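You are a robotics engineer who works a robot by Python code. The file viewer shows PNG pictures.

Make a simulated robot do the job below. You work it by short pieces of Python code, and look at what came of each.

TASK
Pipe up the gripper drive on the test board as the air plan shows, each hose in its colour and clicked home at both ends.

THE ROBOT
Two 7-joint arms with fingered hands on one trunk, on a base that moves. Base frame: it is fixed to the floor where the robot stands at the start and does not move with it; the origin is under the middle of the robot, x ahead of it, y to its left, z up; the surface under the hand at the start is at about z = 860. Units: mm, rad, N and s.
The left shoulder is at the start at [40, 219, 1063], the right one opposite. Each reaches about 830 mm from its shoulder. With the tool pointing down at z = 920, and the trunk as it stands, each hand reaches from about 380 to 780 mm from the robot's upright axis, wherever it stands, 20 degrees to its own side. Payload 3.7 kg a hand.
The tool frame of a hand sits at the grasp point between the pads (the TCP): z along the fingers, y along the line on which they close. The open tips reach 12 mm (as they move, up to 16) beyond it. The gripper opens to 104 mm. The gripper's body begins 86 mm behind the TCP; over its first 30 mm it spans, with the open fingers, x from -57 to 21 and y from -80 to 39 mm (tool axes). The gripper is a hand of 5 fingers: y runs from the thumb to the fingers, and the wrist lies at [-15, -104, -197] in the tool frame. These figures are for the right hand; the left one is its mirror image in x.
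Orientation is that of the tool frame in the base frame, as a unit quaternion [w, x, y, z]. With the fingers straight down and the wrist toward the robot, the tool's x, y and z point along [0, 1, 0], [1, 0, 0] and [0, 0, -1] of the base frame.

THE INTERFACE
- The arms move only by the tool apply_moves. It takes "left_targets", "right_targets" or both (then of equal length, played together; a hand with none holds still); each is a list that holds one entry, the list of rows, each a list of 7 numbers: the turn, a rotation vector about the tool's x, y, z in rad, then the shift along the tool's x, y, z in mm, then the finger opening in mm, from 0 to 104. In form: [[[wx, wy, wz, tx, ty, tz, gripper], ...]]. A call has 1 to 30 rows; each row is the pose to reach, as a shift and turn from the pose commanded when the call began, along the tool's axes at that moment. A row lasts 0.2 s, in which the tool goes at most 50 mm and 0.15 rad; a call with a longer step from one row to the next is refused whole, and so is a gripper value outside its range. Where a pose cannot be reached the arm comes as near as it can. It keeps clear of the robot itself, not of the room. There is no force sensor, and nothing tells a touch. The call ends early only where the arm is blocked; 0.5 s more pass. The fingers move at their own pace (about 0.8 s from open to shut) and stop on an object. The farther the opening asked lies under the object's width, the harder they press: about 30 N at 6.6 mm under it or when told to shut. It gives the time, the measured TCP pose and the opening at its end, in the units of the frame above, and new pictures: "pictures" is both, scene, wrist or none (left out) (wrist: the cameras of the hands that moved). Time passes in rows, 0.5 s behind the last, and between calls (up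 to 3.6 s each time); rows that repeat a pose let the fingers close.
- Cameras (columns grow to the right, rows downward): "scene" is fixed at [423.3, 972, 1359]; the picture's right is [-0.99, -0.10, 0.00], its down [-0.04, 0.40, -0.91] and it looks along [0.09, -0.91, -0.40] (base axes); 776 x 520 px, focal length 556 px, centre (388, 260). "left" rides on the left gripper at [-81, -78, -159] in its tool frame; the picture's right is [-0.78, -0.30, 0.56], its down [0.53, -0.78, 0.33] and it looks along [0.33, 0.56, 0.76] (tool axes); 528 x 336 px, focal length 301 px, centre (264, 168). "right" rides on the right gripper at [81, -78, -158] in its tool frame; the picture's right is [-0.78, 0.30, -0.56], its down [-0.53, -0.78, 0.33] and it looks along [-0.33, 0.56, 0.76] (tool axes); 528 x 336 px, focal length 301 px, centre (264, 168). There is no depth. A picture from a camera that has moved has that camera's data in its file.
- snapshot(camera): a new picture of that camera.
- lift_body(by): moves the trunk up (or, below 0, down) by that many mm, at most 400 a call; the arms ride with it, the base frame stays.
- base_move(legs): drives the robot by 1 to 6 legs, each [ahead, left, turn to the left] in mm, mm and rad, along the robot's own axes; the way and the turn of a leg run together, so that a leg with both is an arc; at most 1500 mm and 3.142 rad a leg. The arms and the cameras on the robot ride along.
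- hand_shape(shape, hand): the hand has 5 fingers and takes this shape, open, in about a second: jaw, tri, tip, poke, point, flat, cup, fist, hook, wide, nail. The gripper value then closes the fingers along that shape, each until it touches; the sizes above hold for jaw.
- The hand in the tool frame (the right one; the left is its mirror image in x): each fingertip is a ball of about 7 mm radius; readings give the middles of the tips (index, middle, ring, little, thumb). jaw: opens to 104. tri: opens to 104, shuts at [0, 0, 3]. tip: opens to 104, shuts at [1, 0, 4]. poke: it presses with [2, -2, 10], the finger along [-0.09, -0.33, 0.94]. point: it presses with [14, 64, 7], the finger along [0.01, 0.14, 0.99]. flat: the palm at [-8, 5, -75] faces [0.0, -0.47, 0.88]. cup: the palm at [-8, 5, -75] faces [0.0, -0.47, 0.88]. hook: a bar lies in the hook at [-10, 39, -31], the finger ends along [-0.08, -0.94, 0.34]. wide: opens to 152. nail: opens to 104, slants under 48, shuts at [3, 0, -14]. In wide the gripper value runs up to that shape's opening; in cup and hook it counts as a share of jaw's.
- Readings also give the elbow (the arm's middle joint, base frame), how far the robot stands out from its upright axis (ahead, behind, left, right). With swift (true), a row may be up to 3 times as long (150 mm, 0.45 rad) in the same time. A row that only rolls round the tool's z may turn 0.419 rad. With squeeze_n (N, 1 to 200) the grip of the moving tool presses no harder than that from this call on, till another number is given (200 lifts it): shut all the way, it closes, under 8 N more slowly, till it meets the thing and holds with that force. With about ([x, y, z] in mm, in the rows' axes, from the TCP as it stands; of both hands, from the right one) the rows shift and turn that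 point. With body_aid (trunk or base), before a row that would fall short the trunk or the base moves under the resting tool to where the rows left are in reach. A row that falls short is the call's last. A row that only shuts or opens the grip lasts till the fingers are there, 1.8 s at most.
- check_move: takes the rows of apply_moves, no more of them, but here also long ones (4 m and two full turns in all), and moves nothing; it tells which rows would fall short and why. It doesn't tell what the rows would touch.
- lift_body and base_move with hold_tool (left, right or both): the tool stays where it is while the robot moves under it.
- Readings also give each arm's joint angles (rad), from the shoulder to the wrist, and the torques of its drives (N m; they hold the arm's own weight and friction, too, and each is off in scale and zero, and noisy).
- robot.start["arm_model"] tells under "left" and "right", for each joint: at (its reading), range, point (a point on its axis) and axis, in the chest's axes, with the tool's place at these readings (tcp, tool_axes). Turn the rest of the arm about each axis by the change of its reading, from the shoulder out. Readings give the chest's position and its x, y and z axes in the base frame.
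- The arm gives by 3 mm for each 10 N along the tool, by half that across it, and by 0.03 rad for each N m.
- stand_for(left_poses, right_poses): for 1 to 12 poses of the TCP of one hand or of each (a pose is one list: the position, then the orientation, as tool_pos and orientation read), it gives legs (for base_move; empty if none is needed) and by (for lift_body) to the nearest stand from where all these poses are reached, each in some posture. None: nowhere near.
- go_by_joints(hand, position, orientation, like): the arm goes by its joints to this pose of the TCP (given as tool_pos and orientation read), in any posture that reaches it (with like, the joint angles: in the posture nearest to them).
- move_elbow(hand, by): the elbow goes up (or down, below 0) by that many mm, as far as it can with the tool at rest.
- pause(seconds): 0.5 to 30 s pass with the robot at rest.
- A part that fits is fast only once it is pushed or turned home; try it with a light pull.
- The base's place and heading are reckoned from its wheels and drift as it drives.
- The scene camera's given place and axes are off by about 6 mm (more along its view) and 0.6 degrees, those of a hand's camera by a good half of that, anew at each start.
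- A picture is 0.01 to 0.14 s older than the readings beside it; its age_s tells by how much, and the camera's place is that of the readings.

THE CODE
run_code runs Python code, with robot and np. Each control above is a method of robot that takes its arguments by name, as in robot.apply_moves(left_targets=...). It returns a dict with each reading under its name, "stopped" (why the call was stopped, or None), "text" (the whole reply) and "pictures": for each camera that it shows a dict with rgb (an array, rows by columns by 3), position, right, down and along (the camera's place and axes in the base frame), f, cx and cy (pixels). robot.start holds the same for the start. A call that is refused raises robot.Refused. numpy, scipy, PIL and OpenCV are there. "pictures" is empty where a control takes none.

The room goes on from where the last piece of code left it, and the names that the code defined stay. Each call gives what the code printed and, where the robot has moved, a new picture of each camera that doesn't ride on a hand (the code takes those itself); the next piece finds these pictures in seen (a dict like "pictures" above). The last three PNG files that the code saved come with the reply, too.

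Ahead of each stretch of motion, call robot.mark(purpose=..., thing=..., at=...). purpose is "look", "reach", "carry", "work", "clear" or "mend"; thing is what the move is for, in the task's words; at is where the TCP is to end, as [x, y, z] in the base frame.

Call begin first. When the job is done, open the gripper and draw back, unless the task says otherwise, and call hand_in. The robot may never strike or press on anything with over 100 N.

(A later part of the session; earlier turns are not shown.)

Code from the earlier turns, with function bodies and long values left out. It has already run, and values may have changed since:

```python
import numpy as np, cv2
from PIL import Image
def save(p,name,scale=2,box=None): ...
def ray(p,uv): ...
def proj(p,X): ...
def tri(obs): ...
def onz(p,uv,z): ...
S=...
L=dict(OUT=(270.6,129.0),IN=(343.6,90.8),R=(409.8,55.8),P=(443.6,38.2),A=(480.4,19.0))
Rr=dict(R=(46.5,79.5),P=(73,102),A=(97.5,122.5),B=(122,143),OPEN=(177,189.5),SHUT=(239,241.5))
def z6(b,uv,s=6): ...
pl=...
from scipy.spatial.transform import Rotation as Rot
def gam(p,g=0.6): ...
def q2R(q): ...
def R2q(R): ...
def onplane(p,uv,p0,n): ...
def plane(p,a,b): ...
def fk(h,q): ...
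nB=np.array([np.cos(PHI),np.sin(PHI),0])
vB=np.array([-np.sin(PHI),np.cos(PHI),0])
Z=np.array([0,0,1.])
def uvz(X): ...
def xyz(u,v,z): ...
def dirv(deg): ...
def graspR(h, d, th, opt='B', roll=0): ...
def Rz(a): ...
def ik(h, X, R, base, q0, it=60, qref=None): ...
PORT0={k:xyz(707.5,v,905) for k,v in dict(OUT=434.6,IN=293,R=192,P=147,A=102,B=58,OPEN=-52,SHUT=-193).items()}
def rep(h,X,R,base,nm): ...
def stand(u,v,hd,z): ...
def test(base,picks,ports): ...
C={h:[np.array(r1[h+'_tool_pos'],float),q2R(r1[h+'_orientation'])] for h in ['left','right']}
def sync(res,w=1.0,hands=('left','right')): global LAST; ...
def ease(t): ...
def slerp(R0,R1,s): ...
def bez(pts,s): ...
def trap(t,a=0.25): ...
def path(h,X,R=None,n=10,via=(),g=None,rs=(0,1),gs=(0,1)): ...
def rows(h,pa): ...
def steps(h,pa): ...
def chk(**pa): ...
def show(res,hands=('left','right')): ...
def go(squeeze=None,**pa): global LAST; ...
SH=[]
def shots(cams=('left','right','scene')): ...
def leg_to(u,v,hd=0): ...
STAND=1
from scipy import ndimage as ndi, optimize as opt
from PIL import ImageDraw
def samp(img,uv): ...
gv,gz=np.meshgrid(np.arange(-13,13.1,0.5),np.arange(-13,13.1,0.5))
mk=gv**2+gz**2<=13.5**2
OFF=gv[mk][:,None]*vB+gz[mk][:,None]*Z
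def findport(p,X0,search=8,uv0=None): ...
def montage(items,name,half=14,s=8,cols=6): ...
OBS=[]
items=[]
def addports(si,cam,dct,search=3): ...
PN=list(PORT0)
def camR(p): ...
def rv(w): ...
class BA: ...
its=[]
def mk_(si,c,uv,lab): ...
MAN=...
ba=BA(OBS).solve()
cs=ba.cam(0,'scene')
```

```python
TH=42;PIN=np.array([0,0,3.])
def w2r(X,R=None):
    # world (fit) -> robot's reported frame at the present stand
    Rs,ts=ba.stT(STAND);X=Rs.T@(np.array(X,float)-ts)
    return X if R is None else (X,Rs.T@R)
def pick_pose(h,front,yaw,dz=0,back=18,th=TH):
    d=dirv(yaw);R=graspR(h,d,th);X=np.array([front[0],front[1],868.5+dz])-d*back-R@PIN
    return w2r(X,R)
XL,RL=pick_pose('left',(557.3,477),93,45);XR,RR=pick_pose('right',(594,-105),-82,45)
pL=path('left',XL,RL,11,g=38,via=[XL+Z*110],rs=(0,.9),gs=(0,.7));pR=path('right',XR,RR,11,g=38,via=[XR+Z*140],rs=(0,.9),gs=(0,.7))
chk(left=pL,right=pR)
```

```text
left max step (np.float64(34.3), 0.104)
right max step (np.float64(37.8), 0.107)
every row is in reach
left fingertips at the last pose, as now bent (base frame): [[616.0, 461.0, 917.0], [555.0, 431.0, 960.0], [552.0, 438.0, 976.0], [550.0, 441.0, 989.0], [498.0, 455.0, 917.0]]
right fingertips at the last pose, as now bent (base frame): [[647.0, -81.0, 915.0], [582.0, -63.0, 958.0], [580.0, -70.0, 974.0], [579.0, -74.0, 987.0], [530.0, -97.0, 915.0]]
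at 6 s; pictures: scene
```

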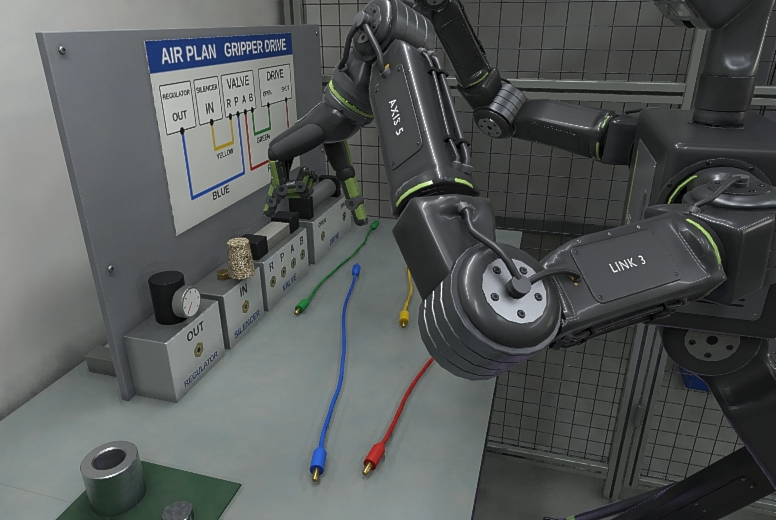

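```python
robot.mark(purpose='reach',thing='blue hose',at=XL.tolist())
res=go(left=pL,right=pR)
d=shots();save(d['left'],'l.png',2.5);save(d['right'],'r.png',2.5)
```

```text
stopped: None t 9.4 base [38.3, 193.3, -0.181] chest [39.8, 197.4, 1153.1] out [636.0, 349.0, 526.0, 423.0]
left uvz [466.7 550.7 919.3] dev uvz [-1.6 -0.3  3.6] rot [ 0.    -0.     0.002] w 36.1 elbow [ 239.  659. 1083.] q [ 1.22  0.91 -1.41  2.02  0.45 -1.95  0.9 ] 
    tips [0.4, 26.5, 4.1] [0.4, -27.0, 3.1]
right uvz [596.   20.5 917.6] dev uvz [-1.3 -2.8  1.9] rot [ 0.002  0.001 -0.   ] w 36.3 elbow [ 316. -157. 1078.] q [ 1.29  0.51 -1.44  1.67  0.39 -1.56  0.57] 
    tips [0.0, 26.0, 4.1] [0.3, -27.7, 3.1]
shot 3
at 9 s; pictures: scene, l.png, r.png
```

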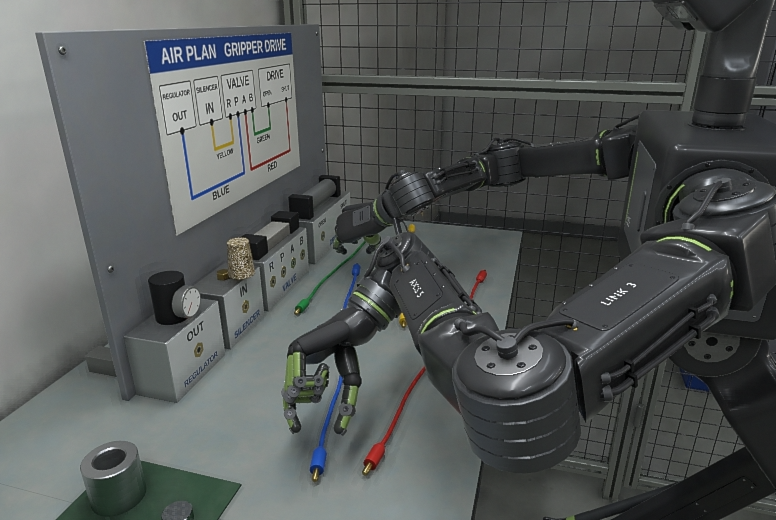

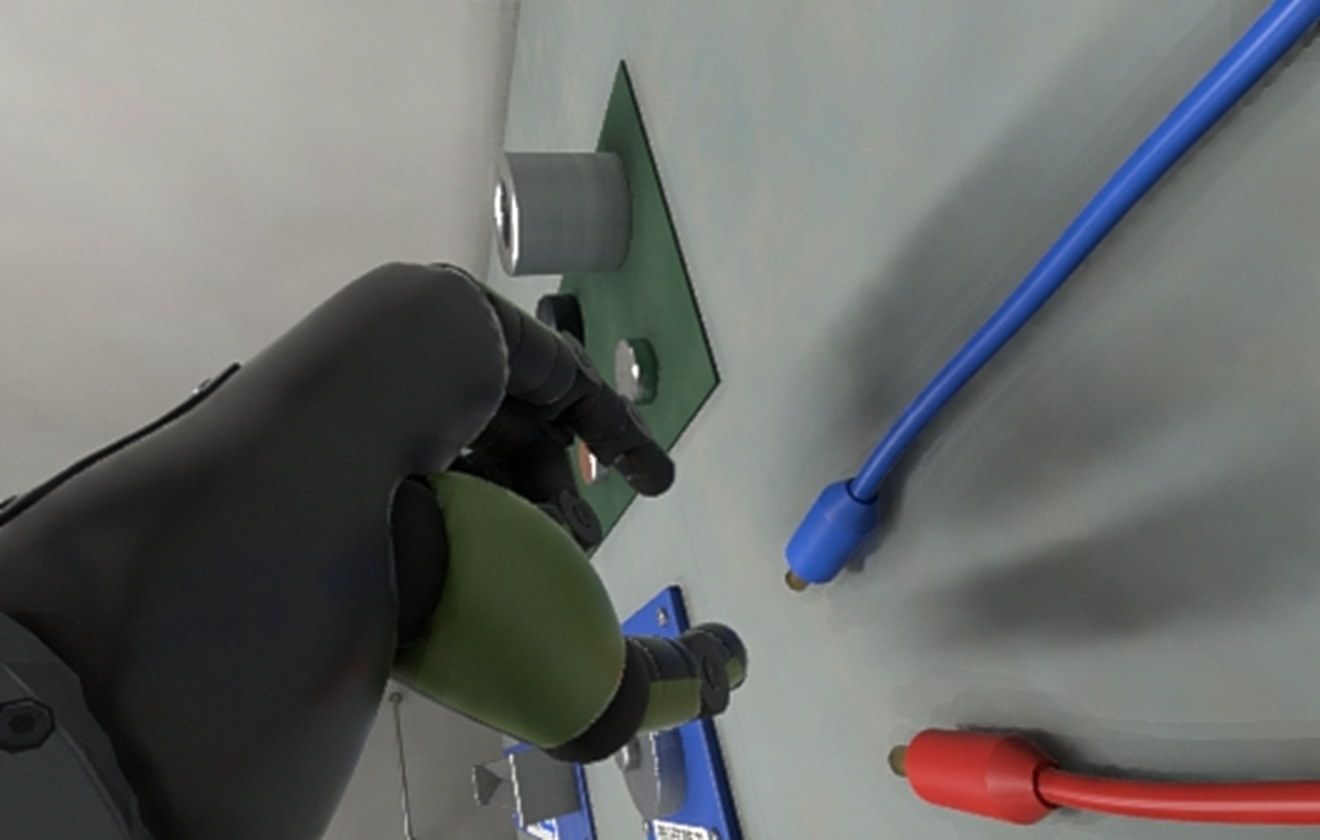

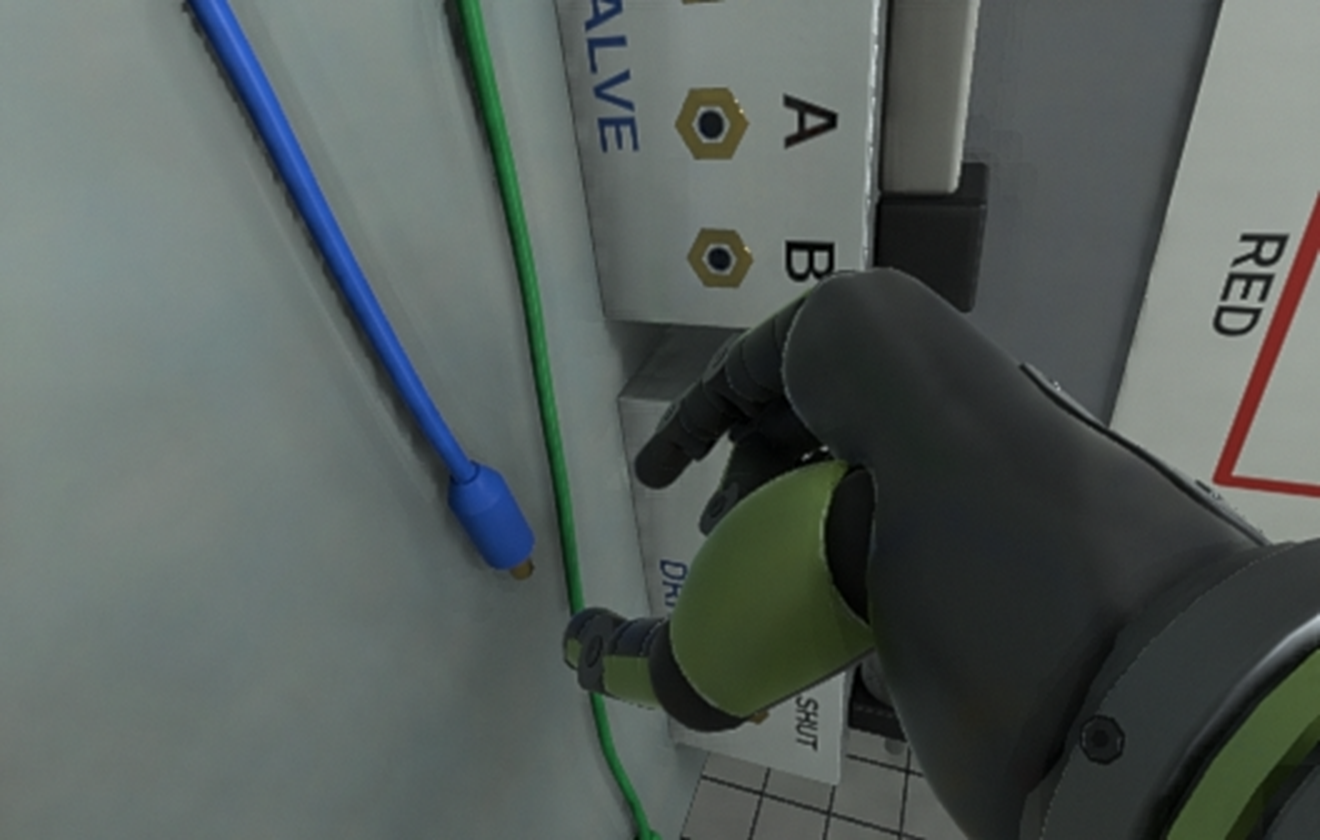

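```python
for i in [0,2,3]:
    for h in ['left','right']:
        rs=SH[i]['res'];R=q2R(rs[h+'_orientation']);p=SH[i][h]
        print(i,h,(R.T@(p['position']-np.array(rs[h+'_tool_pos']))).round(1),(R.T@camR(p)).round(4).ravel())
items=[]
addports(3,'right',dict(A=(284.6,49.4),B=(288,103.4)))
montage(items,'a.png',half=20,s=12)
save(SH[3]['left'],'b.png',8,(295,170,445,336));save(SH[3]['right'],'c.png',8,(160,160,290,290))
```

```text
0 left [ -80.9  -78.4 -158.8] [-0.7774  0.5343  0.3319 -0.2972 -0.7771  0.5549  0.5543  0.3327  0.7629]
0 right [  81.9  -79.9 -159.2] [-0.7758 -0.5354 -0.3339  0.2964 -0.7763  0.5563 -0.5571  0.3326  0.761 ]
2 left [ -80.5  -79.4 -159.2] [-0.7748  0.5363  0.3348 -0.2969 -0.7762  0.5563  0.5582  0.3316  0.7606]
2 right [  80.7  -79.4 -159.8] [-0.7758 -0.5342 -0.3359  0.2953 -0.7778  0.5548 -0.5576  0.3312  0.7612]
3 left [ -81.8  -79.6 -158.6] [-0.7753  0.5357  0.3345 -0.2959 -0.7761  0.5569  0.5579  0.3328  0.7602]
3 right [  82.8  -79.7 -159.3] [-0.7769 -0.5337 -0.334   0.2963 -0.778   0.554  -0.5555  0.3315  0.7626]
at 9 s; pictures: a.png, b.png, c.png
```

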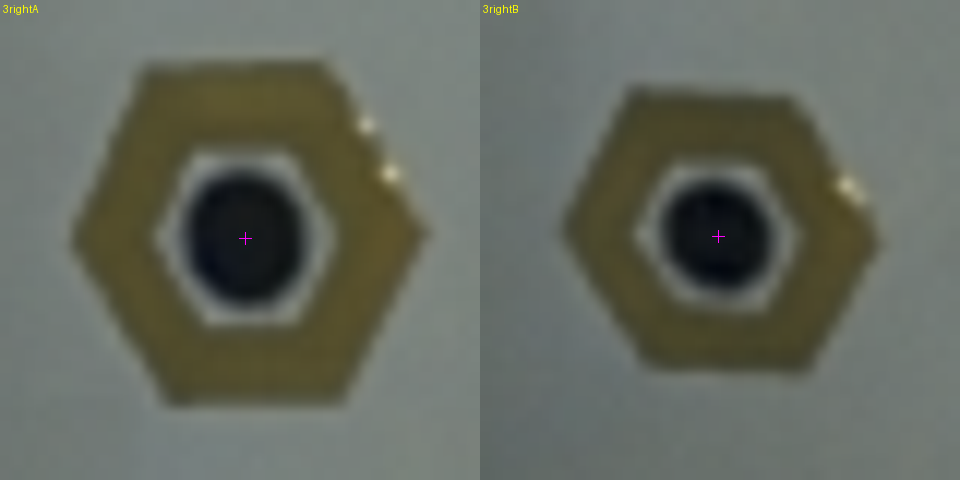

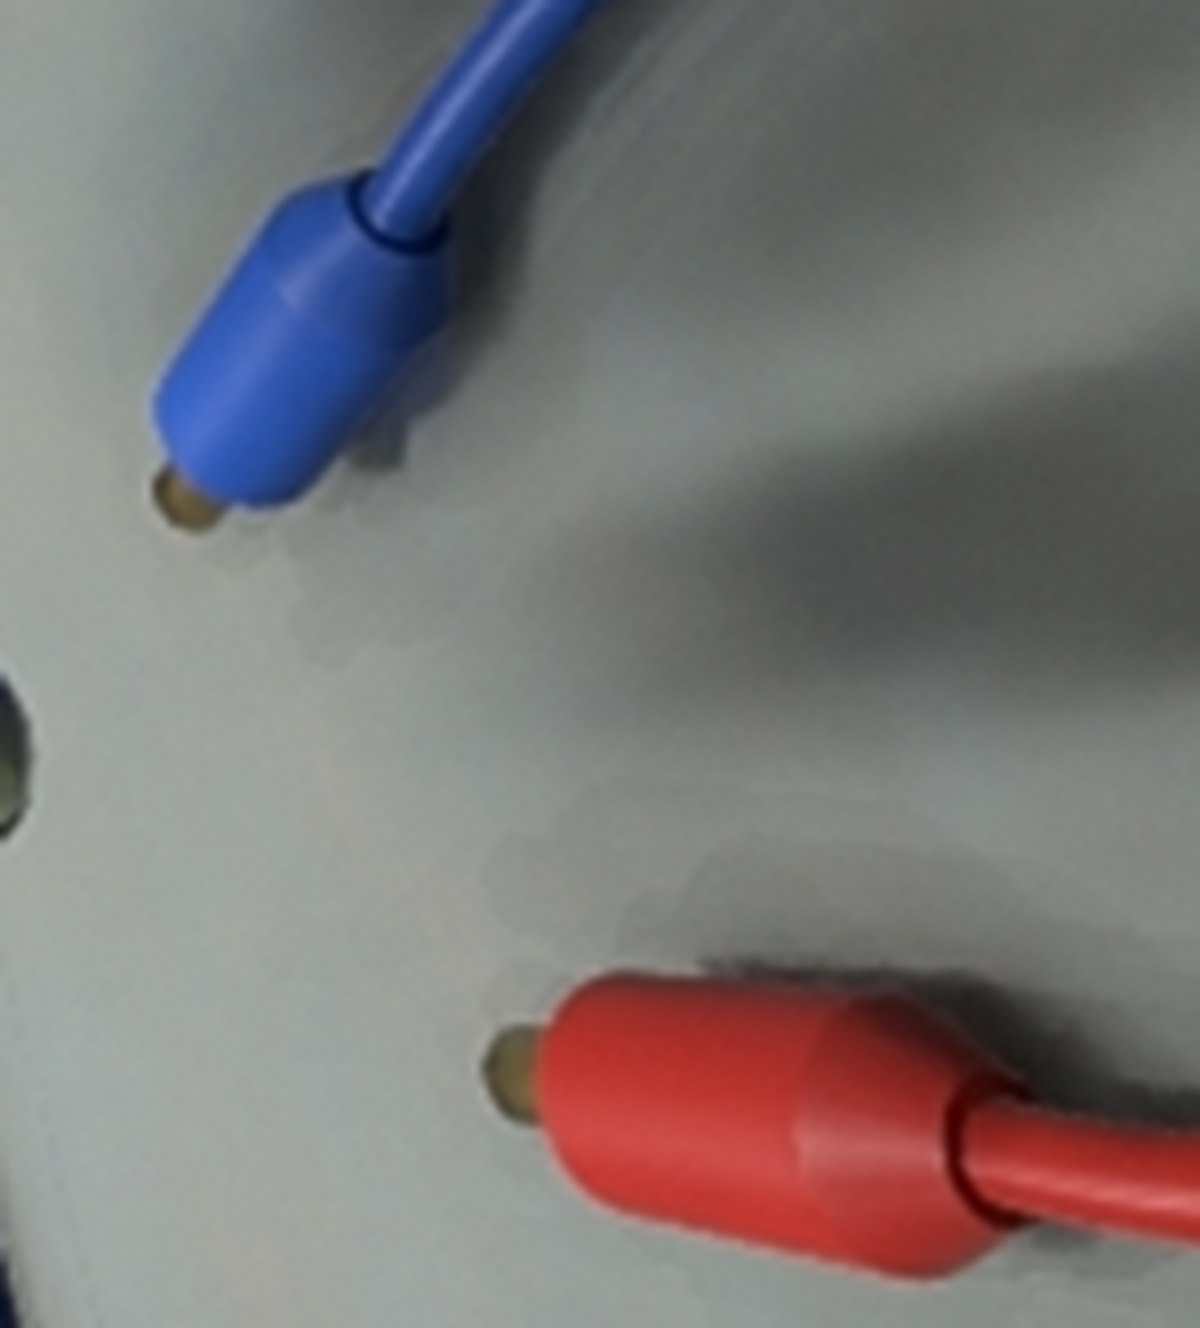

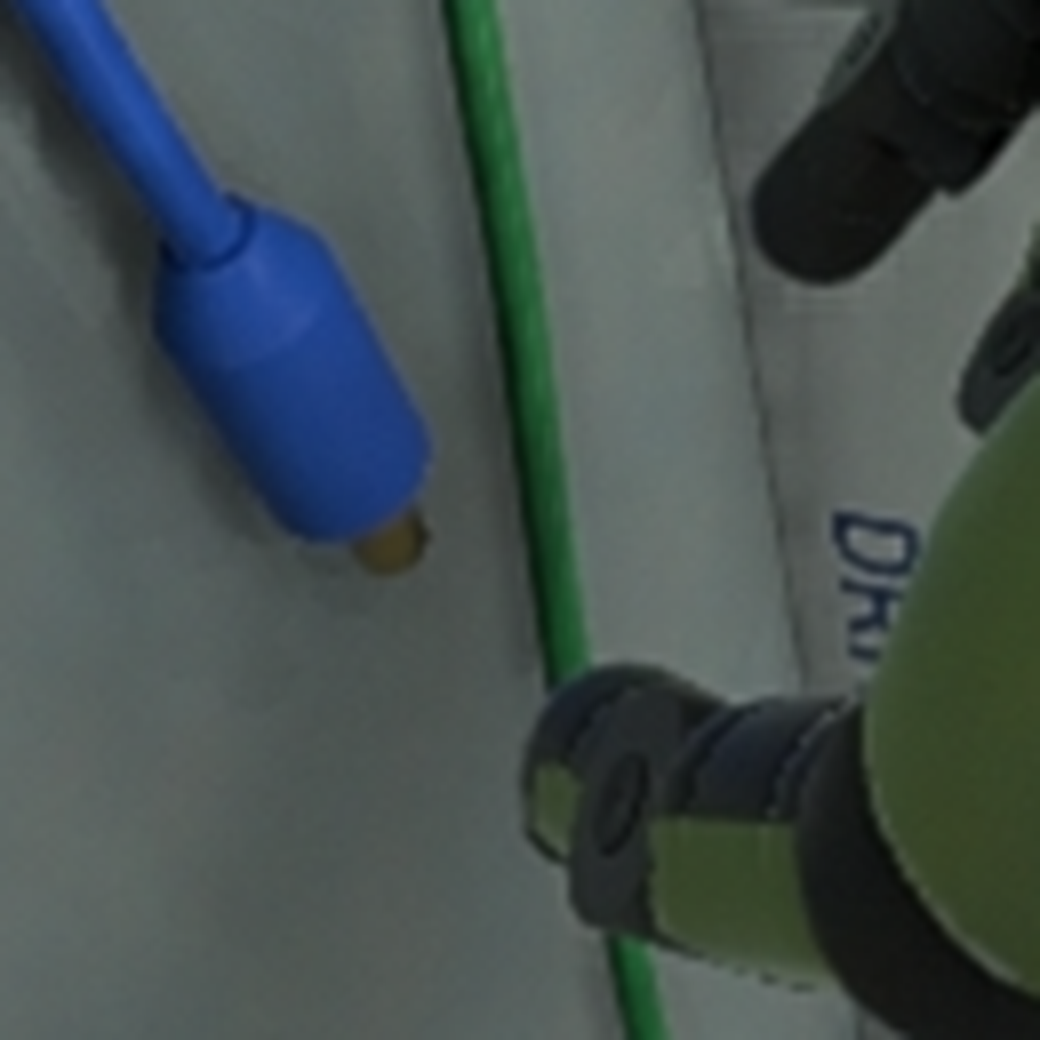

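```python
DIM=dict(rb=8.,Lc=27.,Lk=9.,rk=4.2,rp=3.,Lp=16.)
def chroma(p,col):
    I=p['rgb'].astype(float);R,Gc,B=I[...,0],I[...,1],I[...,2]
    return {'blue':B-(R+Gc)/2,'red':R-(Gc+B)/2,'green':Gc-R,'yellow':(R+Gc)/2-B}[col]
def basis(d):
    a=np.cross(Z,d);a/=np.linalg.norm(a);return a,np.cross(d,a)
ANG=np.linspace(0,2*np.pi,48,endpoint=False)
def circ(F,d,s,r):
    a,b=basis(d);return F+d*s+r*(np.cos(ANG)[:,None]*a+np.sin(ANG)[:,None]*b)
def hull(uv):
    i=cv2.convexHull(uv.astype(np.float32),returnPoints=False)[:,0];return uv[i]
def body_hull(p,F,d,D=None):
    D=D or DIM
    return hull(proj(p,np.vstack([circ(F,d,0,D['rb']),circ(F,d,-D['Lc'],D['rb']),circ(F,d,-D['Lc']-D['Lk'],D['rk'])])))
def pin_hull(p,F,d,D=None):
    D=D or DIM;rp,Lp=D['rp'],D['Lp']
    return hull(proj(p,np.vstack([circ(F,d,0,rp),circ(F,d,Lp-2,rp),circ(F,d,Lp,rp-1.2)])))
def sdist(H,pts):
    e=np.roll(H,-1,0)-H;ln=np.linalg.norm(e,axis=1);ok=ln>1e-6;e=e[ok]/ln[ok,None];H=H[ok]
    n=np.stack([e[:,1],-e[:,0]],1)
    if ((H-H.mean(0))*n).sum()<0: n=-n
    return ((pts[:,None]-H[None])*n[None]).sum(2).max(1)
def contour(H,step=1.0):
    Hc=np.vstack([H,H[:1]]);s=np.r_[0,np.cumsum(np.linalg.norm(np.diff(Hc,axis=0),axis=1))];t=np.arange(0,s[-1],step)
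    f=lambda t:np.stack([np.interp(t%s[-1],s,Hc[:,0]),np.interp(t%s[-1],s,Hc[:,1])],1)
    pts=f(t);e=f(t+.5)-f(t-.5);n=np.stack([e[:,1],-e[:,0]],1);n/=np.linalg.norm(n,axis=1)[:,None]
    if ((pts-pts.mean(0))*n).sum()<0: n=-n
    return pts,n
def edges(p,col,F,d,excl=None,W=4.,D=None):
    D=D or DIM;H=body_hull(p,F,d,D);pts,n=contour(H);ch=chroma(p,col)[...,None]
    hose=hull(proj(p,np.vstack([circ(F,d,-D['Lc']-D['Lk']+1,4.5),circ(F,d,-D['Lc']-D['Lk']-15,5.5)])))
    ok=sdist(hose,pts)>1.0
    if col=='yellow': ok&=sdist(pin_hull(p,F,d,D),pts)>1.5
    ok&=(pts[:,0]>3)&(pts[:,0]<2*p['cx']-3)&(pts[:,1]>3)&(pts[:,1]<2*p['cy']-3)
    if excl is not None: ok&=~excl(pts)
    t=np.arange(-W,W+.01,.25);out=[]
    for q,nn in zip(pts[ok],n[ok]):
        pr=samp(ch,q+t[:,None]*nn)[:,0];gr=-np.gradient(ndi.gaussian_filter1d(pr,2,mode='nearest'))
        i=gr.argmax();t2=t[i]+np.arange(-2.25,2.26,.25);pr=samp(ch,q+t2[:,None]*nn)[:,0]
        hi,lo=pr[:3].mean(),pr[-3:].mean()
        if hi-lo<14 or lo>0.55*hi+5: continue
        fr=np.clip((pr-lo)/(hi-lo),0,1);out.append(q+nn*(t2[0]-.125+fr.sum()*.25))
    return np.array(out).reshape(-1,2)
def dvec(yaw,pit): return np.array([np.cos(yaw)*np.cos(pit),np.sin(yaw)*np.cos(pit),np.sin(pit)])
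def fitplug(views,col,F,d,sd=(10,10,10,.2,.2),extra=None,dims=False,iters=4,Ws=(5,3,2,2),verb=True):
    # views: list of (cam,excl)
    x0=np.r_[F,np.arctan2(d[1],d[0]),np.arcsin(d[2])];sd=np.array(sd,float);keys=['rb','Lc','Lk','rk']
    if dims: x0=np.r_[x0,[DIM[k] for k in keys]];sd=np.r_[sd,1,3,3,.5]
    x=x0.copy()
    def un(x):
        D=dict(DIM)
        if dims: D.update(zip(keys,x[5:]))
        return x[:3],dvec(x[3],x[4]),D
    for it in range(iters):
        F,d,D=un(x);E=[edges(p,col,F,d,ex,Ws[min(it,len(Ws)-1)],D) for p,ex in views]
        def rs(y):
            x=x0+y*sd;F,d,D=un(x)
            o=[sdist(body_hull(p,F,d,D),e)/0.7 for (p,ex),e in zip(views,E) if len(e)]
            o=np.concatenate(o);o=np.sign(o)*np.sqrt(np.log1p(o*o/.8)*.8)
            return np.r_[o,y,extra(F,d) if extra else []]
        def jac(y): return np.stack([(rs(y+e)-rs(y-e))/(2*e.max()) for e in np.diag(np.where(sd>.9,0.05,0.002)/sd*np.minimum(1,sd*20))],1)
        o=opt.least_squares(rs,(x-x0)/sd,jac=jac,max_nfev=30);x=x0+o.x*sd
    F,d,D=un(x);sig=np.sqrt(np.diag(np.linalg.inv(o.jac.T@o.jac)))*sd
    if verb: print(col,'front',F.round(2),'uvz',uvz(F).round(2),'yaw',np.degrees(x[3]).round(1),'pitch',np.degrees(x[4]).round(1),'sig',sig[:3].round(2),np.degrees(sig[3:5]).round(1),'n',[len(e) for e in E],'rms',[np.sqrt(np.mean(sdist(body_hull(p,F,d,D),e)**2)).round(2) if len(e) else None for (p,ex),e in zip(views,E)],x[5:].round(2))
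    return F,d,E,D
def overlay(views,F,d,E=None,name='a.png',size=520,D=None,marks=(),cols=3,pad=10,g=0.8):
    n=len(views);im=Image.new('RGB',(size*min(cols,n),size*((n+cols-1)//cols)))
    for i,(p,ex) in enumerate(views):
        H=body_hull(p,F,d,D);Hp=pin_hull(p,F,d,D);al=np.vstack([H,Hp]+[proj(p,m).reshape(-1,2) for m in marks]);c=(al.max(0)+al.min(0))/2;half=int((al.max(0)-al.min(0)).max()/2+pad)
        x0,y0=int(c[0])-half,int(c[1])-half;s=size/(2*half)
        t=Image.fromarray(gam(p,g)).crop((x0,y0,x0+2*half,y0+2*half)).resize((size,size),Image.BICUBIC);dr=ImageDraw.Draw(t)
        f=lambda u:[tuple(v) for v in (np.reshape(u,(-1,2))-[x0,y0])*s]
        for h_ in (H,Hp): dr.line(f(np.vstack([h_,h_[:1]])),fill='white')
        if E is not None:
            for u in f(E[i]): dr.ellipse([u[0]-1,u[1]-1,u[0]+1,u[1]+1],fill='magenta')
        for m in marks:
            u=f(proj(p,m))
            if len(u)==1: u=u[0];dr.line([u[0]-5,u[1],u[0]+5,u[1]],fill='cyan');dr.line([u[0],u[1]-5,u[0],u[1]+5],fill='cyan')
            else: dr.line(u+u[:1],fill='cyan')
        dr.text((3,3),f'{x0},{y0} x{s:.2f}',fill='yellow')
        im.paste(t,(size*(i%cols),size*(i//cols)))
    im.save(name)
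ba=BA(OBS,ba).solve()
vR=[(ba.cam(3,'right'),None),(ba.cam(0,'right'),None),(ba.cam(2,'right'),None)]
FR,dR,E,D=fitplug(vR,'blue',np.array([594,-105,868.]),dirv(-82),dims=True);overlay(vR,FR,dR,E,'a.png',D=D)
vL=[(ba.cam(3,'left'),None),(ba.cam(0,'scene'),None)]
FL,dL,E,D=fitplug(vL,'blue',np.array([557,477,868.]),dirv(93),dims=True);overlay(vL,FL,dL,E,'b.png',D=D)
Fr,dr_,E,D=fitplug(vL,'red',np.array([496,463,868.]),dirv(74),dims=True);overlay(vL,Fr,dr_,E,'c.png',D=D)
```

```text
rms 0.38 big []
left [ 0.5367 -0.1675  3.082  -0.0032  0.0016 -0.0032] +- [1.7342 1.7137 1.5676 0.0031 0.0027 0.0024]
leftk [0.001  0.0029] +- [0.0019 0.0023]
right [ 2.8462  1.4715 -2.0881 -0.0029 -0.0017 -0.0001] +- [1.3824 1.5758 1.6054 0.0029 0.0026 0.0022]
rightk [-0.0006 -0.002 ] +- [0.0019 0.0021]
scene [-0.0678  1.0533 -1.8337  0.0051  0.0041  0.0067] +- [2.8516 2.0338 3.9635 0.0013 0.0026 0.0036]
('st', 1) [-0.387   0.6499  0.0034] +- [0.7062 0.8667 0.0016]
board [703.3904  -0.003  907.1234] +- [1.8523 0.0026 1.3451]
v [ 433.6281  293.7197  191.4784  146.5253  101.7319   56.9645  -55.2929 -195.0228] +- [2.2734 1.9308 1.7184 1.6323 1.5572 1.4623 1.3157 1.2735]
bRtip [ 595.9351 -120.957   864.9135] +- [2.1354 1.3655 3.8199]
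dotOPEN [ 761.5459 -118.5525 1202.9369] +- [2.1722 1.3504 1.366 ]
dotSHUT [ 746.1235 -196.3744 1203.478 ] +- [2.2934 1.3309 1.3889]
gLtip [675.9544 101.8831 865.8993] +- [1.936  1.6742 1.5159]
plan [ 823.8685  207.1746 1052.0716] +- [2.0378 1.9638 1.3902]
screw [ 850.6331  344.5689 1057.1395] +- [2.0791 2.3552 1.3627]
blue front [ 595.26 -107.99  865.44] uvz [604.98   1.77 865.44] yaw -85.3 pitch -1.6 sig [0.18 0.21 0.22] [0.6 0.8] n [98, 64, 56] rms [np.float64(0.16), np.float64(0.2), np.float64(0.21)] [ 8.04 28.26  8.01  4.14]
blue front [557.02 479.66 866.38] uvz [460.78 572.74 866.38] yaw 93.6 pitch 0.6 sig [0.17 0.39 0.28] [0.7 1. ] n [102, 54] rms [np.float64(0.26), np.float64(0.19)] [ 8.06 28.33  8.87  4.19]
red front [494.6  464.12 866.89] uvz [402.22 546.13 866.89] yaw 73.7 pitch -0.6 sig [0.08 0.28 0.21] [0.4 0.9] n [137, 62] rms [np.float64(0.19), np.float64(0.39)] [ 8.05 28.58  8.1   4.15]
at 9 s; pictures: a.png, b.png, c.png
```

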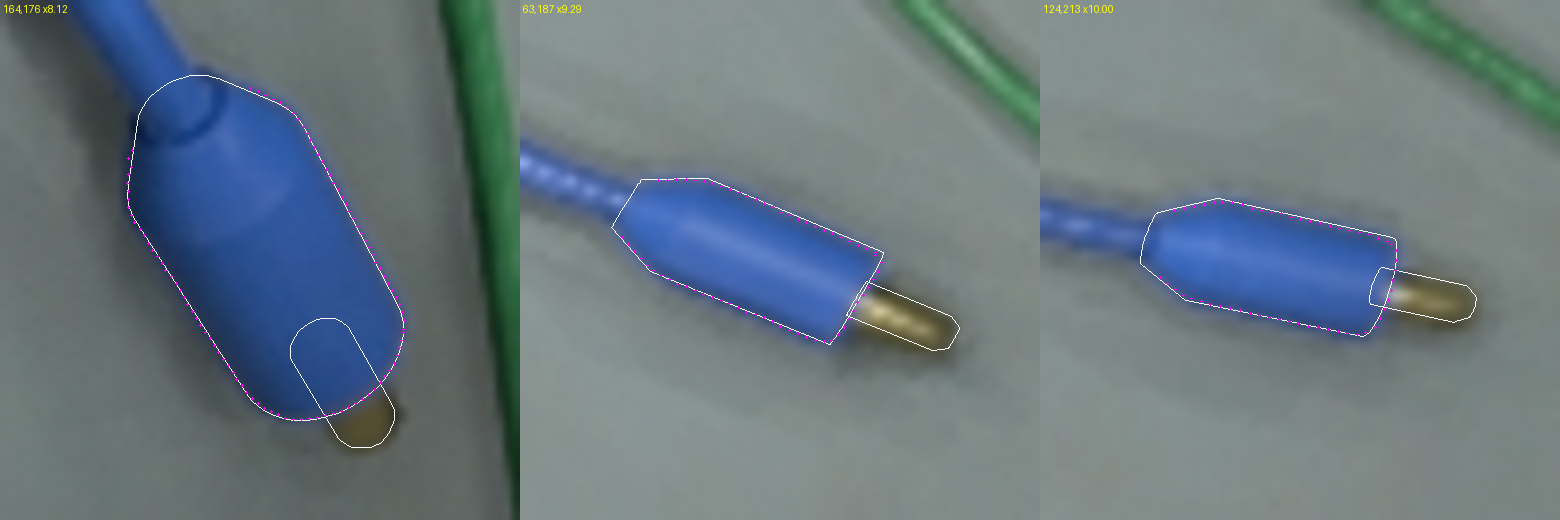

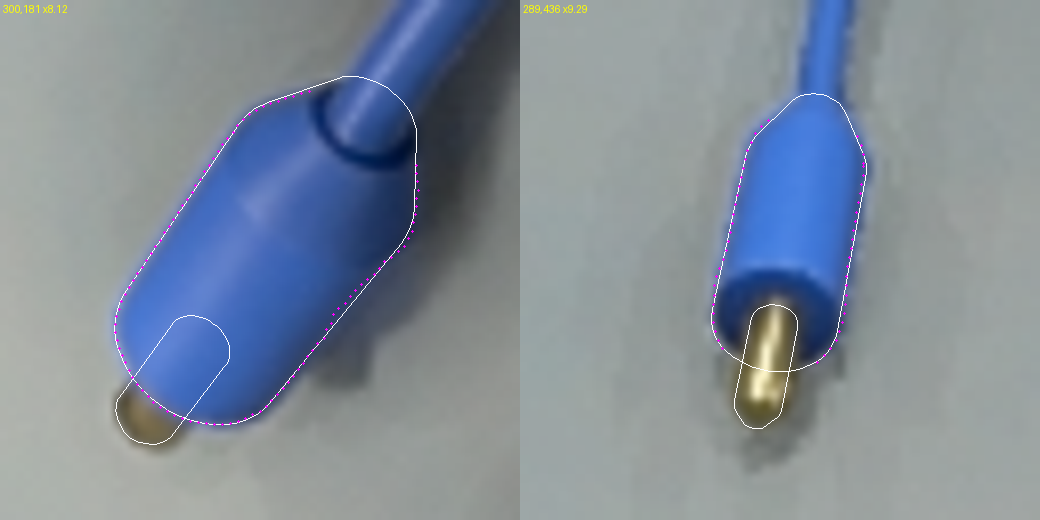

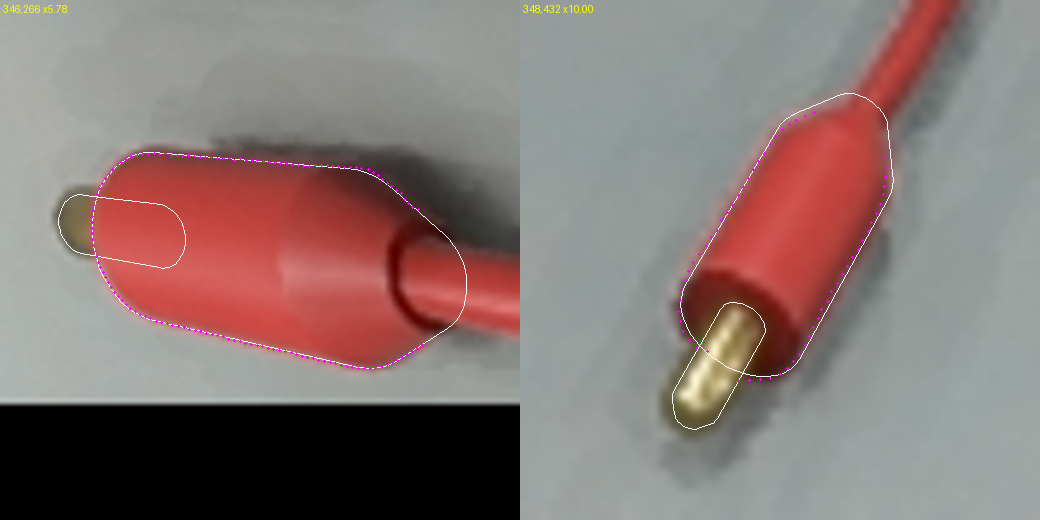

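```python
DIM.update(rb=8.,Lc=28.,Lk=8.,rk=4.2,rp=3.5,Lp=16.5)
def tipW(si,h,i,b=None):
    rs=SH[si]['res'];X=np.array(rs[h+'_tool_pos'])+q2R(rs[h+'_orientation'])@np.array(rs[h+'_fingertips'][i]);Rs,ts=(b or ba).stT(SH[si]['stand']);return Rs@X+ts
def tipview(lst,name,half=22,s=8,cols=4):
    W=2*half*s;n=len(lst);im=Image.new('RGB',(W*min(cols,n),W*((n+cols-1)//cols)))
    for j,(si,c,h,i) in enumerate(lst):
        p=ba.cam(si,c);X=tipW(si,h,i);uv=proj(p,X);rad=6.5*p['f']/((X-p['position'])@p['along'])
        x0,y0=int(uv[0])-half,int(uv[1])-half
        t=Image.fromarray(gam(p,.6)).crop((x0,y0,x0+2*half,y0+2*half)).resize((W,W),Image.BICUBIC);dr=ImageDraw.Draw(t)
        cx,cy=(uv-[x0,y0])*s;dr.ellipse([cx-rad*s,cy-rad*s,cx+rad*s,cy+rad*s],outline='magenta');dr.text((3,3),f'{si}{c} {h}{i} {uv.round(1)}',fill='yellow')
        im.paste(t,(W*(j%cols),W*(j//cols)))
    im.save(name)
tipview([(2,'left','left',0),(3,'left','left',0),(2,'right','right',0),(3,'right','right',0),(2,'left','left',4),(3,'left','left',4),(2,'right','right',4),(3,'right','right',4),(3,'scene','left',0),(3,'scene','left',4),(0,'scene','left',4),(2,'scene','left',4)],'a.png')
```

```text
at 9 s; pictures: a.png
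```

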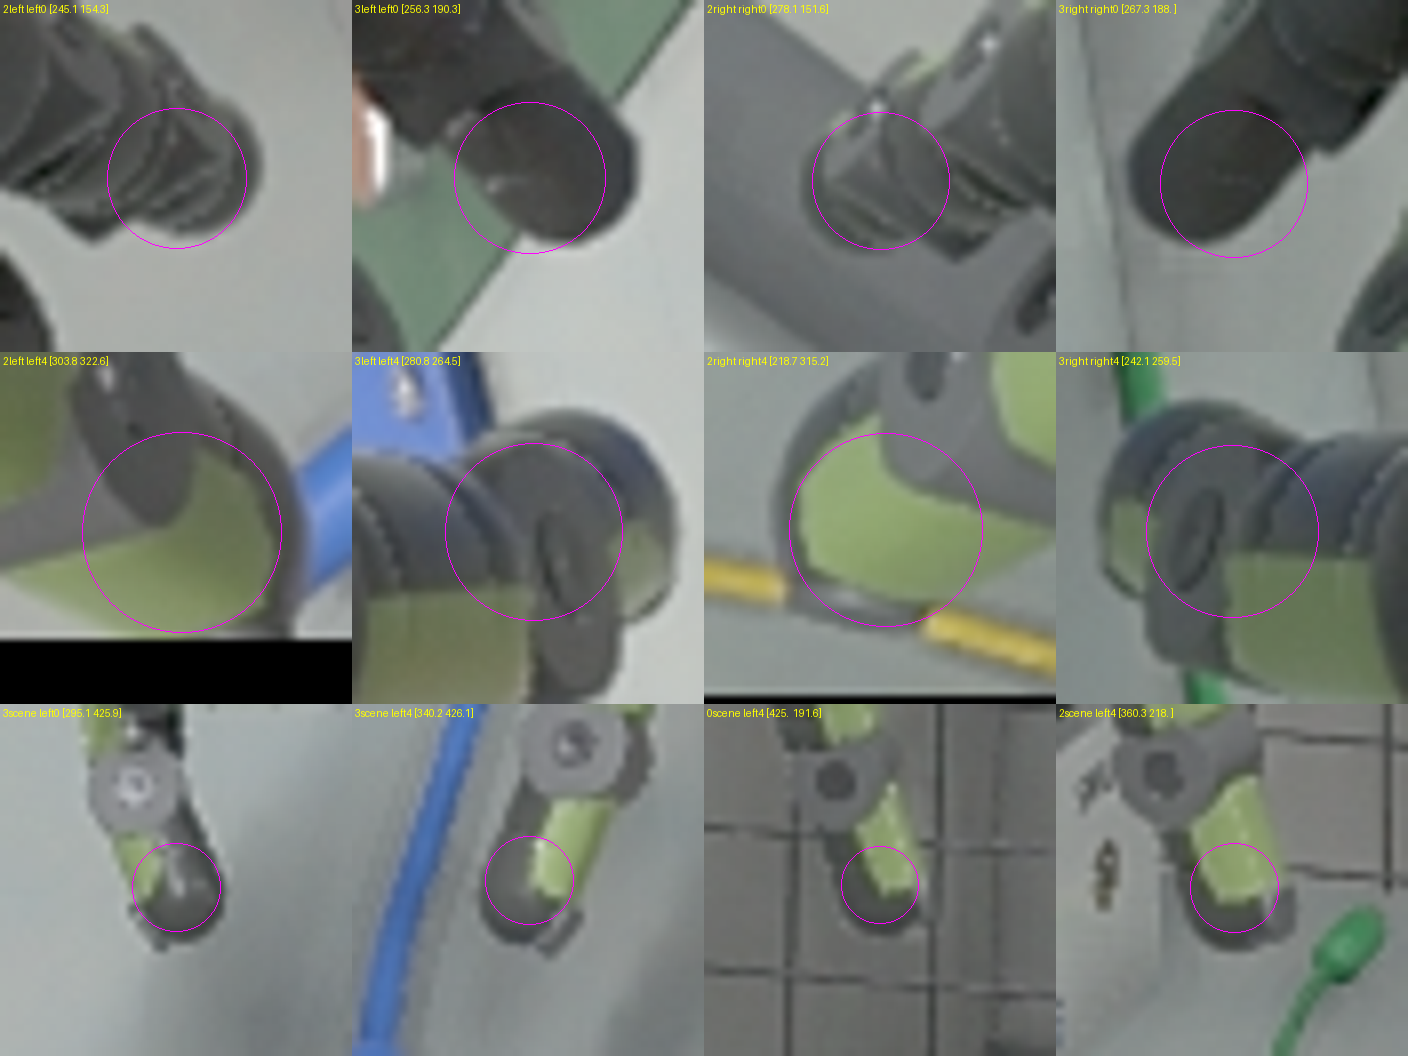

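```python
def toolW(si,h):
    rs=SH[si]['res'];Rs,ts=ba.stT(SH[si]['stand']);return Rs@np.array(rs[h+'_tool_pos'])+ts,Rs@q2R(rs[h+'_orientation'])
T,R=toolW(3,'left')
for a,b in [((261.1,189.3),(295.2,426.6)),((285.3,262.3),(339.6,427.8))]:
    X,e=tri([(ba.cam(3,'left'),a),(ba.cam(3,'scene'),b)]);print(R.T@(X-T),e)
for h,a,b in [('left',(261.1,189.3),(285.3,262.3)),('right',(262.5,186.9),(238.2,256.8))]:
    T,R=toolW(3,h);c=ba.cam(3,h)
    for uv,i in [(a,0),(b,4)]:
        o,d=ray(c,uv);X=tipW(3,h,i);Xn=o+d*((X-o)@d);print(h,i,R.T@(Xn-T),'world offs',Xn-X)
FR,dR,E,D=fitplug(vR,'blue',FR,dR,sd=(5,5,5,.1,.01));FL,dL,E,D=fitplug(vL,'blue',FL,dL,sd=(5,5,5,.1,.01))
```

```text
[-2.5486 26.3939  5.1429] [array([-0.6, -0.6]), array([0.4, 0.3])]
[ -1.8288 -26.3124   5.0801] [array([-0.2, -0.2]), array([0.1, 0.1])]
left 0 [-2.5165 26.0865  5.7865] world offs [-0.3558 -1.0588 -3.2053]
left 4 [ -2.2515 -26.7264   4.3204] world offs [ 0.3366 -1.1361 -2.6816]
right 0 [ 3.0265 25.5963  5.7539] world offs [-0.5616  1.0833 -3.251 ]
right 4 [  2.8789 -27.067    4.0991] world offs [ 0.4511  1.33   -2.4652]
blue front [ 595.18 -107.89  865.53] uvz [604.88   1.86 865.53] yaw -85.5 pitch -1.5 sig [0.16 0.2  0.17] [0.4 0.4] n [97, 63, 56] rms [np.float64(0.19), np.float64(0.21), np.float64(0.2)] []
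blue front [556.9  479.39 866.55] uvz [460.72 572.45 866.55] yaw 94.0 pitch 0.8 sig [0.14 0.3  0.2 ] [0.4 0.5] n [100, 52] rms [np.float64(0.29), np.float64(0.21)] []
at 9 s; pictures: none, as the robot has not moved
```

```python
for k in range(2): print(robot.snapshot(camera='left')['pictures']['left']['position'],SH[3]['left']['position'])
MNT={}
for h in ['left','right']:
    ts=[];Rs_=[]
    for i in [0,2,3]:
        rs=SH[i]['res'];R=q2R(rs[h+'_orientation']);p=SH[i][h];ts.append(R.T@(p['position']-np.array(rs[h+'_tool_pos'])));Rs_.append(R.T@camR(p))
    MNT[h]=(np.mean(ts,0),Rot.from_matrix(Rs_).mean().as_matrix())
_tc={}
def toolRead(si,h):
    if (si,h) not in _tc:
        rs=SH[si]['res'];T=np.array(rs[h+'_tool_pos']);R=q2R(rs[h+'_orientation'])
        if h in SH[si]:
            R2=camR(SH[si][h])@MNT[h][1].T;T2=SH[si][h]['position']-R2@MNT[h][0];T,R=(T+T2)/2,slerp(R,R2,.5)
        _tc[(si,h)]=(T,R)
    return _tc[(si,h)]
class BA2(BA):
    def __init__(s,obs,prev=None):
        super().__init__([o for o in obs if isinstance(o[2],str)],None);s.obs=obs
        def add(k,x0,sd):
            s.ix[k]=slice(len(s.x0),len(s.x0)+len(x0));s.x0=np.r_[s.x0,x0];s.sd=np.r_[s.sd,sd]
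        for o in obs:
            if not isinstance(o[2],str) and (o[0],o[2][0]) not in s.ix: add((o[0],o[2][0]),[0]*6,[.55]*3+[.0015]*3)
        add('tipoff',[0,0,0],[.6,.4,1.2]);s.x=s.x0.copy()
        if prev is not None:
            for k in s.ix:
                if k in prev.ix: s.x[s.ix[k]]=prev.x[prev.ix[k]]
    def tool(s,si,h,x=None):
        T,R=toolRead(si,h)
        if (si,h) in s.ix: e=s.g((si,h),x);T=T+e[:3];R=rv(e[3:])@R
        Rs,ts=s.stT(SH[si]['stand'],x);return Rs@T+ts,Rs@R
    def cam(s,si,c,x=None):
        if c=='scene': return super().cam(si,c,x)
        p=SH[si][c];T,R=s.tool(si,c,x);o=T+R@MNT[c][0];R=R@MNT[c][1];e=s.g(c,x);kk=s.g(c+'k',x)
        o=o+R@e[:3];R=R@rv(e[3:])
        return dict(rgb=p['rgb'],position=o,right=R[:,0],down=R[:,1],along=R[:,2],f=p['f']*(1+kk[0]),cx=p['cx'],cy=p['cy'],k1=0)
    def tip(s,si,h,i,x=None):
        T,R=s.tool(si,h,x);return T+R@(np.array(SH[si]['res'][h+'_fingertips'][i])+s.g('tipoff',x)*[1 if h=='right' else -1,1 if i==0 else -1,1])
    def res(s,x):
        cams={};out=[]
        for o in s.obs:
            k=(o[0],o[1])
            if k not in cams: cams[k]=s.cam(*k,x)
            X=s.pt(o[2],x) if isinstance(o[2],str) else s.tip(o[0],*o[2],x)
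            out.append((proj(cams[k],X)-o[3])/(o[4] if len(o)>4 else 0.15))
        return np.r_[np.concatenate(out),(x-s.x0)/s.sd]
for si,c,h,i,uv in [(3,'left','left',0,(261.1,189.3)),(3,'left','left',4,(285.3,262.3)),(3,'right','right',0,(262.5,186.9)),(3,'right','right',4,(238.2,256.8)),(2,'left','left',0,(247.5,152.8)),(2,'right','right',0,(276.2,152.2)),(3,'scene','left',0,(295.2,426.6)),(3,'scene','left',4,(339.6,427.8)),(0,'scene','left',4,(425.3,192.2)),(2,'scene','left',4,(360.3,219.1))]:
    OBS.append((si,c,(h,i),np.array(uv),0.9 if c!='scene' else 0.5))
# plug points as ties between the views
def tie(name,lst,col,F,d,sd=0.3):
    for si,c in lst:
        v=[(ba.cam(si,c),None)];F2,d2,_,_=fitplug(v,col,F,d,sd=(2,2,2,.003,.003),verb=False)
        OBS.append((si,c,name,proj(v[0][0],F2-d2*14),sd))
tie('bRmid',[(3,'right'),(0,'right'),(2,'right'),(0,'scene')],'blue',FR,dR);tie('bLmid',[(3,'left'),(0,'scene')],'blue',FL,dL);tie('rLmid',[(3,'left'),(0,'scene')],'red',Fr,dr_)
ba=BA2(OBS,ba).solve()
```

```text
[487.9 286.1 982.3] [487.9 286.1 982.3]
[487.9 286.1 982.3] [487.9 286.1 982.3]
rms 0.41 big []
left [-0.9472  0.7596  3.0761 -0.0026  0.0015 -0.0039] +- [0.8066 0.7589 0.9923 0.0025 0.002  0.0016]
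leftk [0.0007 0.    ] +- [0.0018 0.003 ]
right [ 4.1514  2.1361 -4.2971 -0.     -0.0027 -0.0003] +- [0.8273 0.6608 0.9562 0.0023 0.0019 0.0016]
rightk [-0.0013  0.    ] +- [0.0019 0.003 ]
scene [-1.2118  0.2985 -2.6923  0.0057  0.0052  0.0058] +- [1.543  1.181  1.7374 0.0009 0.0016 0.0021]
('st', 1) [-0.3611  1.1062  0.002 ] +- [0.5972 0.728  0.0015]
board [702.7084  -0.0028 909.0275] +- [0.7772 0.0019 0.9083]
v [ 434.7265  294.9955  192.7284  147.732   102.853    58.012   -54.3327 -194.1391] +- [0.8187 0.6962 0.6636 0.6519 0.6545 0.6368 0.6734 0.8519]
bLmid [558.1363 466.238  868.279 ] +- [0.9051 1.1435 0.839 ]
bRmid [593.4243 -93.1128 867.432 ] +- [0.8126 0.7087 0.9705]
bRtip [ 595.5181 -119.9814  866.1549] +- [1.2166 0.8535 3.6531]
dotOPEN [ 761.8297 -118.191  1204.5837] +- [1.0999 0.7102 0.9679]
dotSHUT [ 746.377  -196.4022 1205.0456] +- [1.2439 0.8146 1.0022]
gLtip [675.5281 103.2396 867.8636] +- [0.8376 0.691  1.1012]
plan [ 823.4106  208.5775 1053.6204] +- [0.9462 0.8073 1.0146]
rLmid [491.0926 451.8516 868.6813] +- [0.8926 1.1729 0.8769]
screw [ 850.1199  345.8301 1058.6405] +- [0.9833 0.9424 0.9959]
tipoff [ 0.6952 -0.2135  0.3329] +- [0.4321 0.2122 0.7686]
at 9 s; pictures: none, as the robot has not moved
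```

```python
PINS={'left':np.array([-0.4,-0.2,4.0]),'right':np.array([0.8,-0.6,4.0])}
def resync(si=-1,hands=('left','right')):
    si=si%len(SH)
    for h in hands:
        T,R=ba.tool(si,h);C[h]=list(w2r(T,R))
def pick_pose(h,F,d,dz=0,back=18,th=TH,z=868.0):
    d=np.array([d[0],d[1],0]);d/=np.linalg.norm(d);R=graspR(h,d,th);X=np.array([F[0],F[1],z+dz])-d*back-R@PINS[h]
    return w2r(X,R)
vR=[(ba.cam(3,'right'),None),(ba.cam(0,'right'),None),(ba.cam(2,'right'),None)];vL=[(ba.cam(3,'left'),None),(ba.cam(0,'scene'),None)]
FR,dR,E,D=fitplug(vR,'blue',FR+Z*2,dR,sd=(5,5,5,.1,.01));FL,dL,E,D=fitplug(vL,'blue',FL+Z*2,dL,sd=(5,5,5,.1,.01))
resync()
XL,RL=pick_pose('left',FL,dL);XR,RR=pick_pose('right',FR,dR)
print(XL-C['left'][0],XR-C['right'][0])
pL=path('left',XL,RL,4,via=[XL+Z*22],g=34);pR=path('right',XR,RR,4,via=[XR+Z*22],g=34)
robot.mark(purpose='reach',thing='blue hose',at=XL.tolist())
res=go(left=pL,right=pR)
d=shots();save(d['left'],'l.png',6,(200,130,400,336));save(d['right'],'r.png',6,(130,130,330,336));save(d['scene'],'s.png',8,(260,400,400,510))
```

```text
blue front [ 594.37 -107.04  867.28] uvz [603.93   2.54 867.28] yaw -85.8 pitch -1.2 sig [0.15 0.19 0.17] [0.4 0.4] n [97, 62, 55] rms [np.float64(0.21), np.float64(0.16), np.float64(0.15)] []
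blue front [557.08 479.8  868.8 ] uvz [460.82 572.88 868.8 ] yaw 93.8 pitch 0.9 sig [0.13 0.28 0.19] [0.4 0.4] n [101, 53] rms [np.float64(0.26), np.float64(0.27)] []
[  0.9518   1.5292 -47.8092] [  3.7222  -0.8107 -45.4855]
stopped: None t 10.7 base [38.3, 193.3, -0.181] chest [39.9, 198.5, 1156.3] out [641.0, 347.0, 521.0, 407.0]
left uvz [466.1 551.5 871.4] dev uvz [-1.2 -0.7  0.2] rot [ 0.002  0.001 -0.005] w 33.6 elbow [ 235.  656. 1066.] q [ 1.13  0.89 -1.45  1.96  0.37 -1.87  0.96] 
    tips [0.0, 25.1, 4.0] [0.9, -24.6, 2.9]
right uvz [598.9  21.8 871.7] dev uvz [-0.8  0.9  0.2] rot [-0.001  0.002  0.002] w 35.1 elbow [ 317. -137. 1052.] q [ 1.22  0.46 -1.48  1.56  0.32 -1.53  0.65] 
    tips [0.7, 25.5, 4.1] [0.3, -24.3, 2.6]
shot 4
at 11 s; pictures: scene, l.png, r.png, s.png
```

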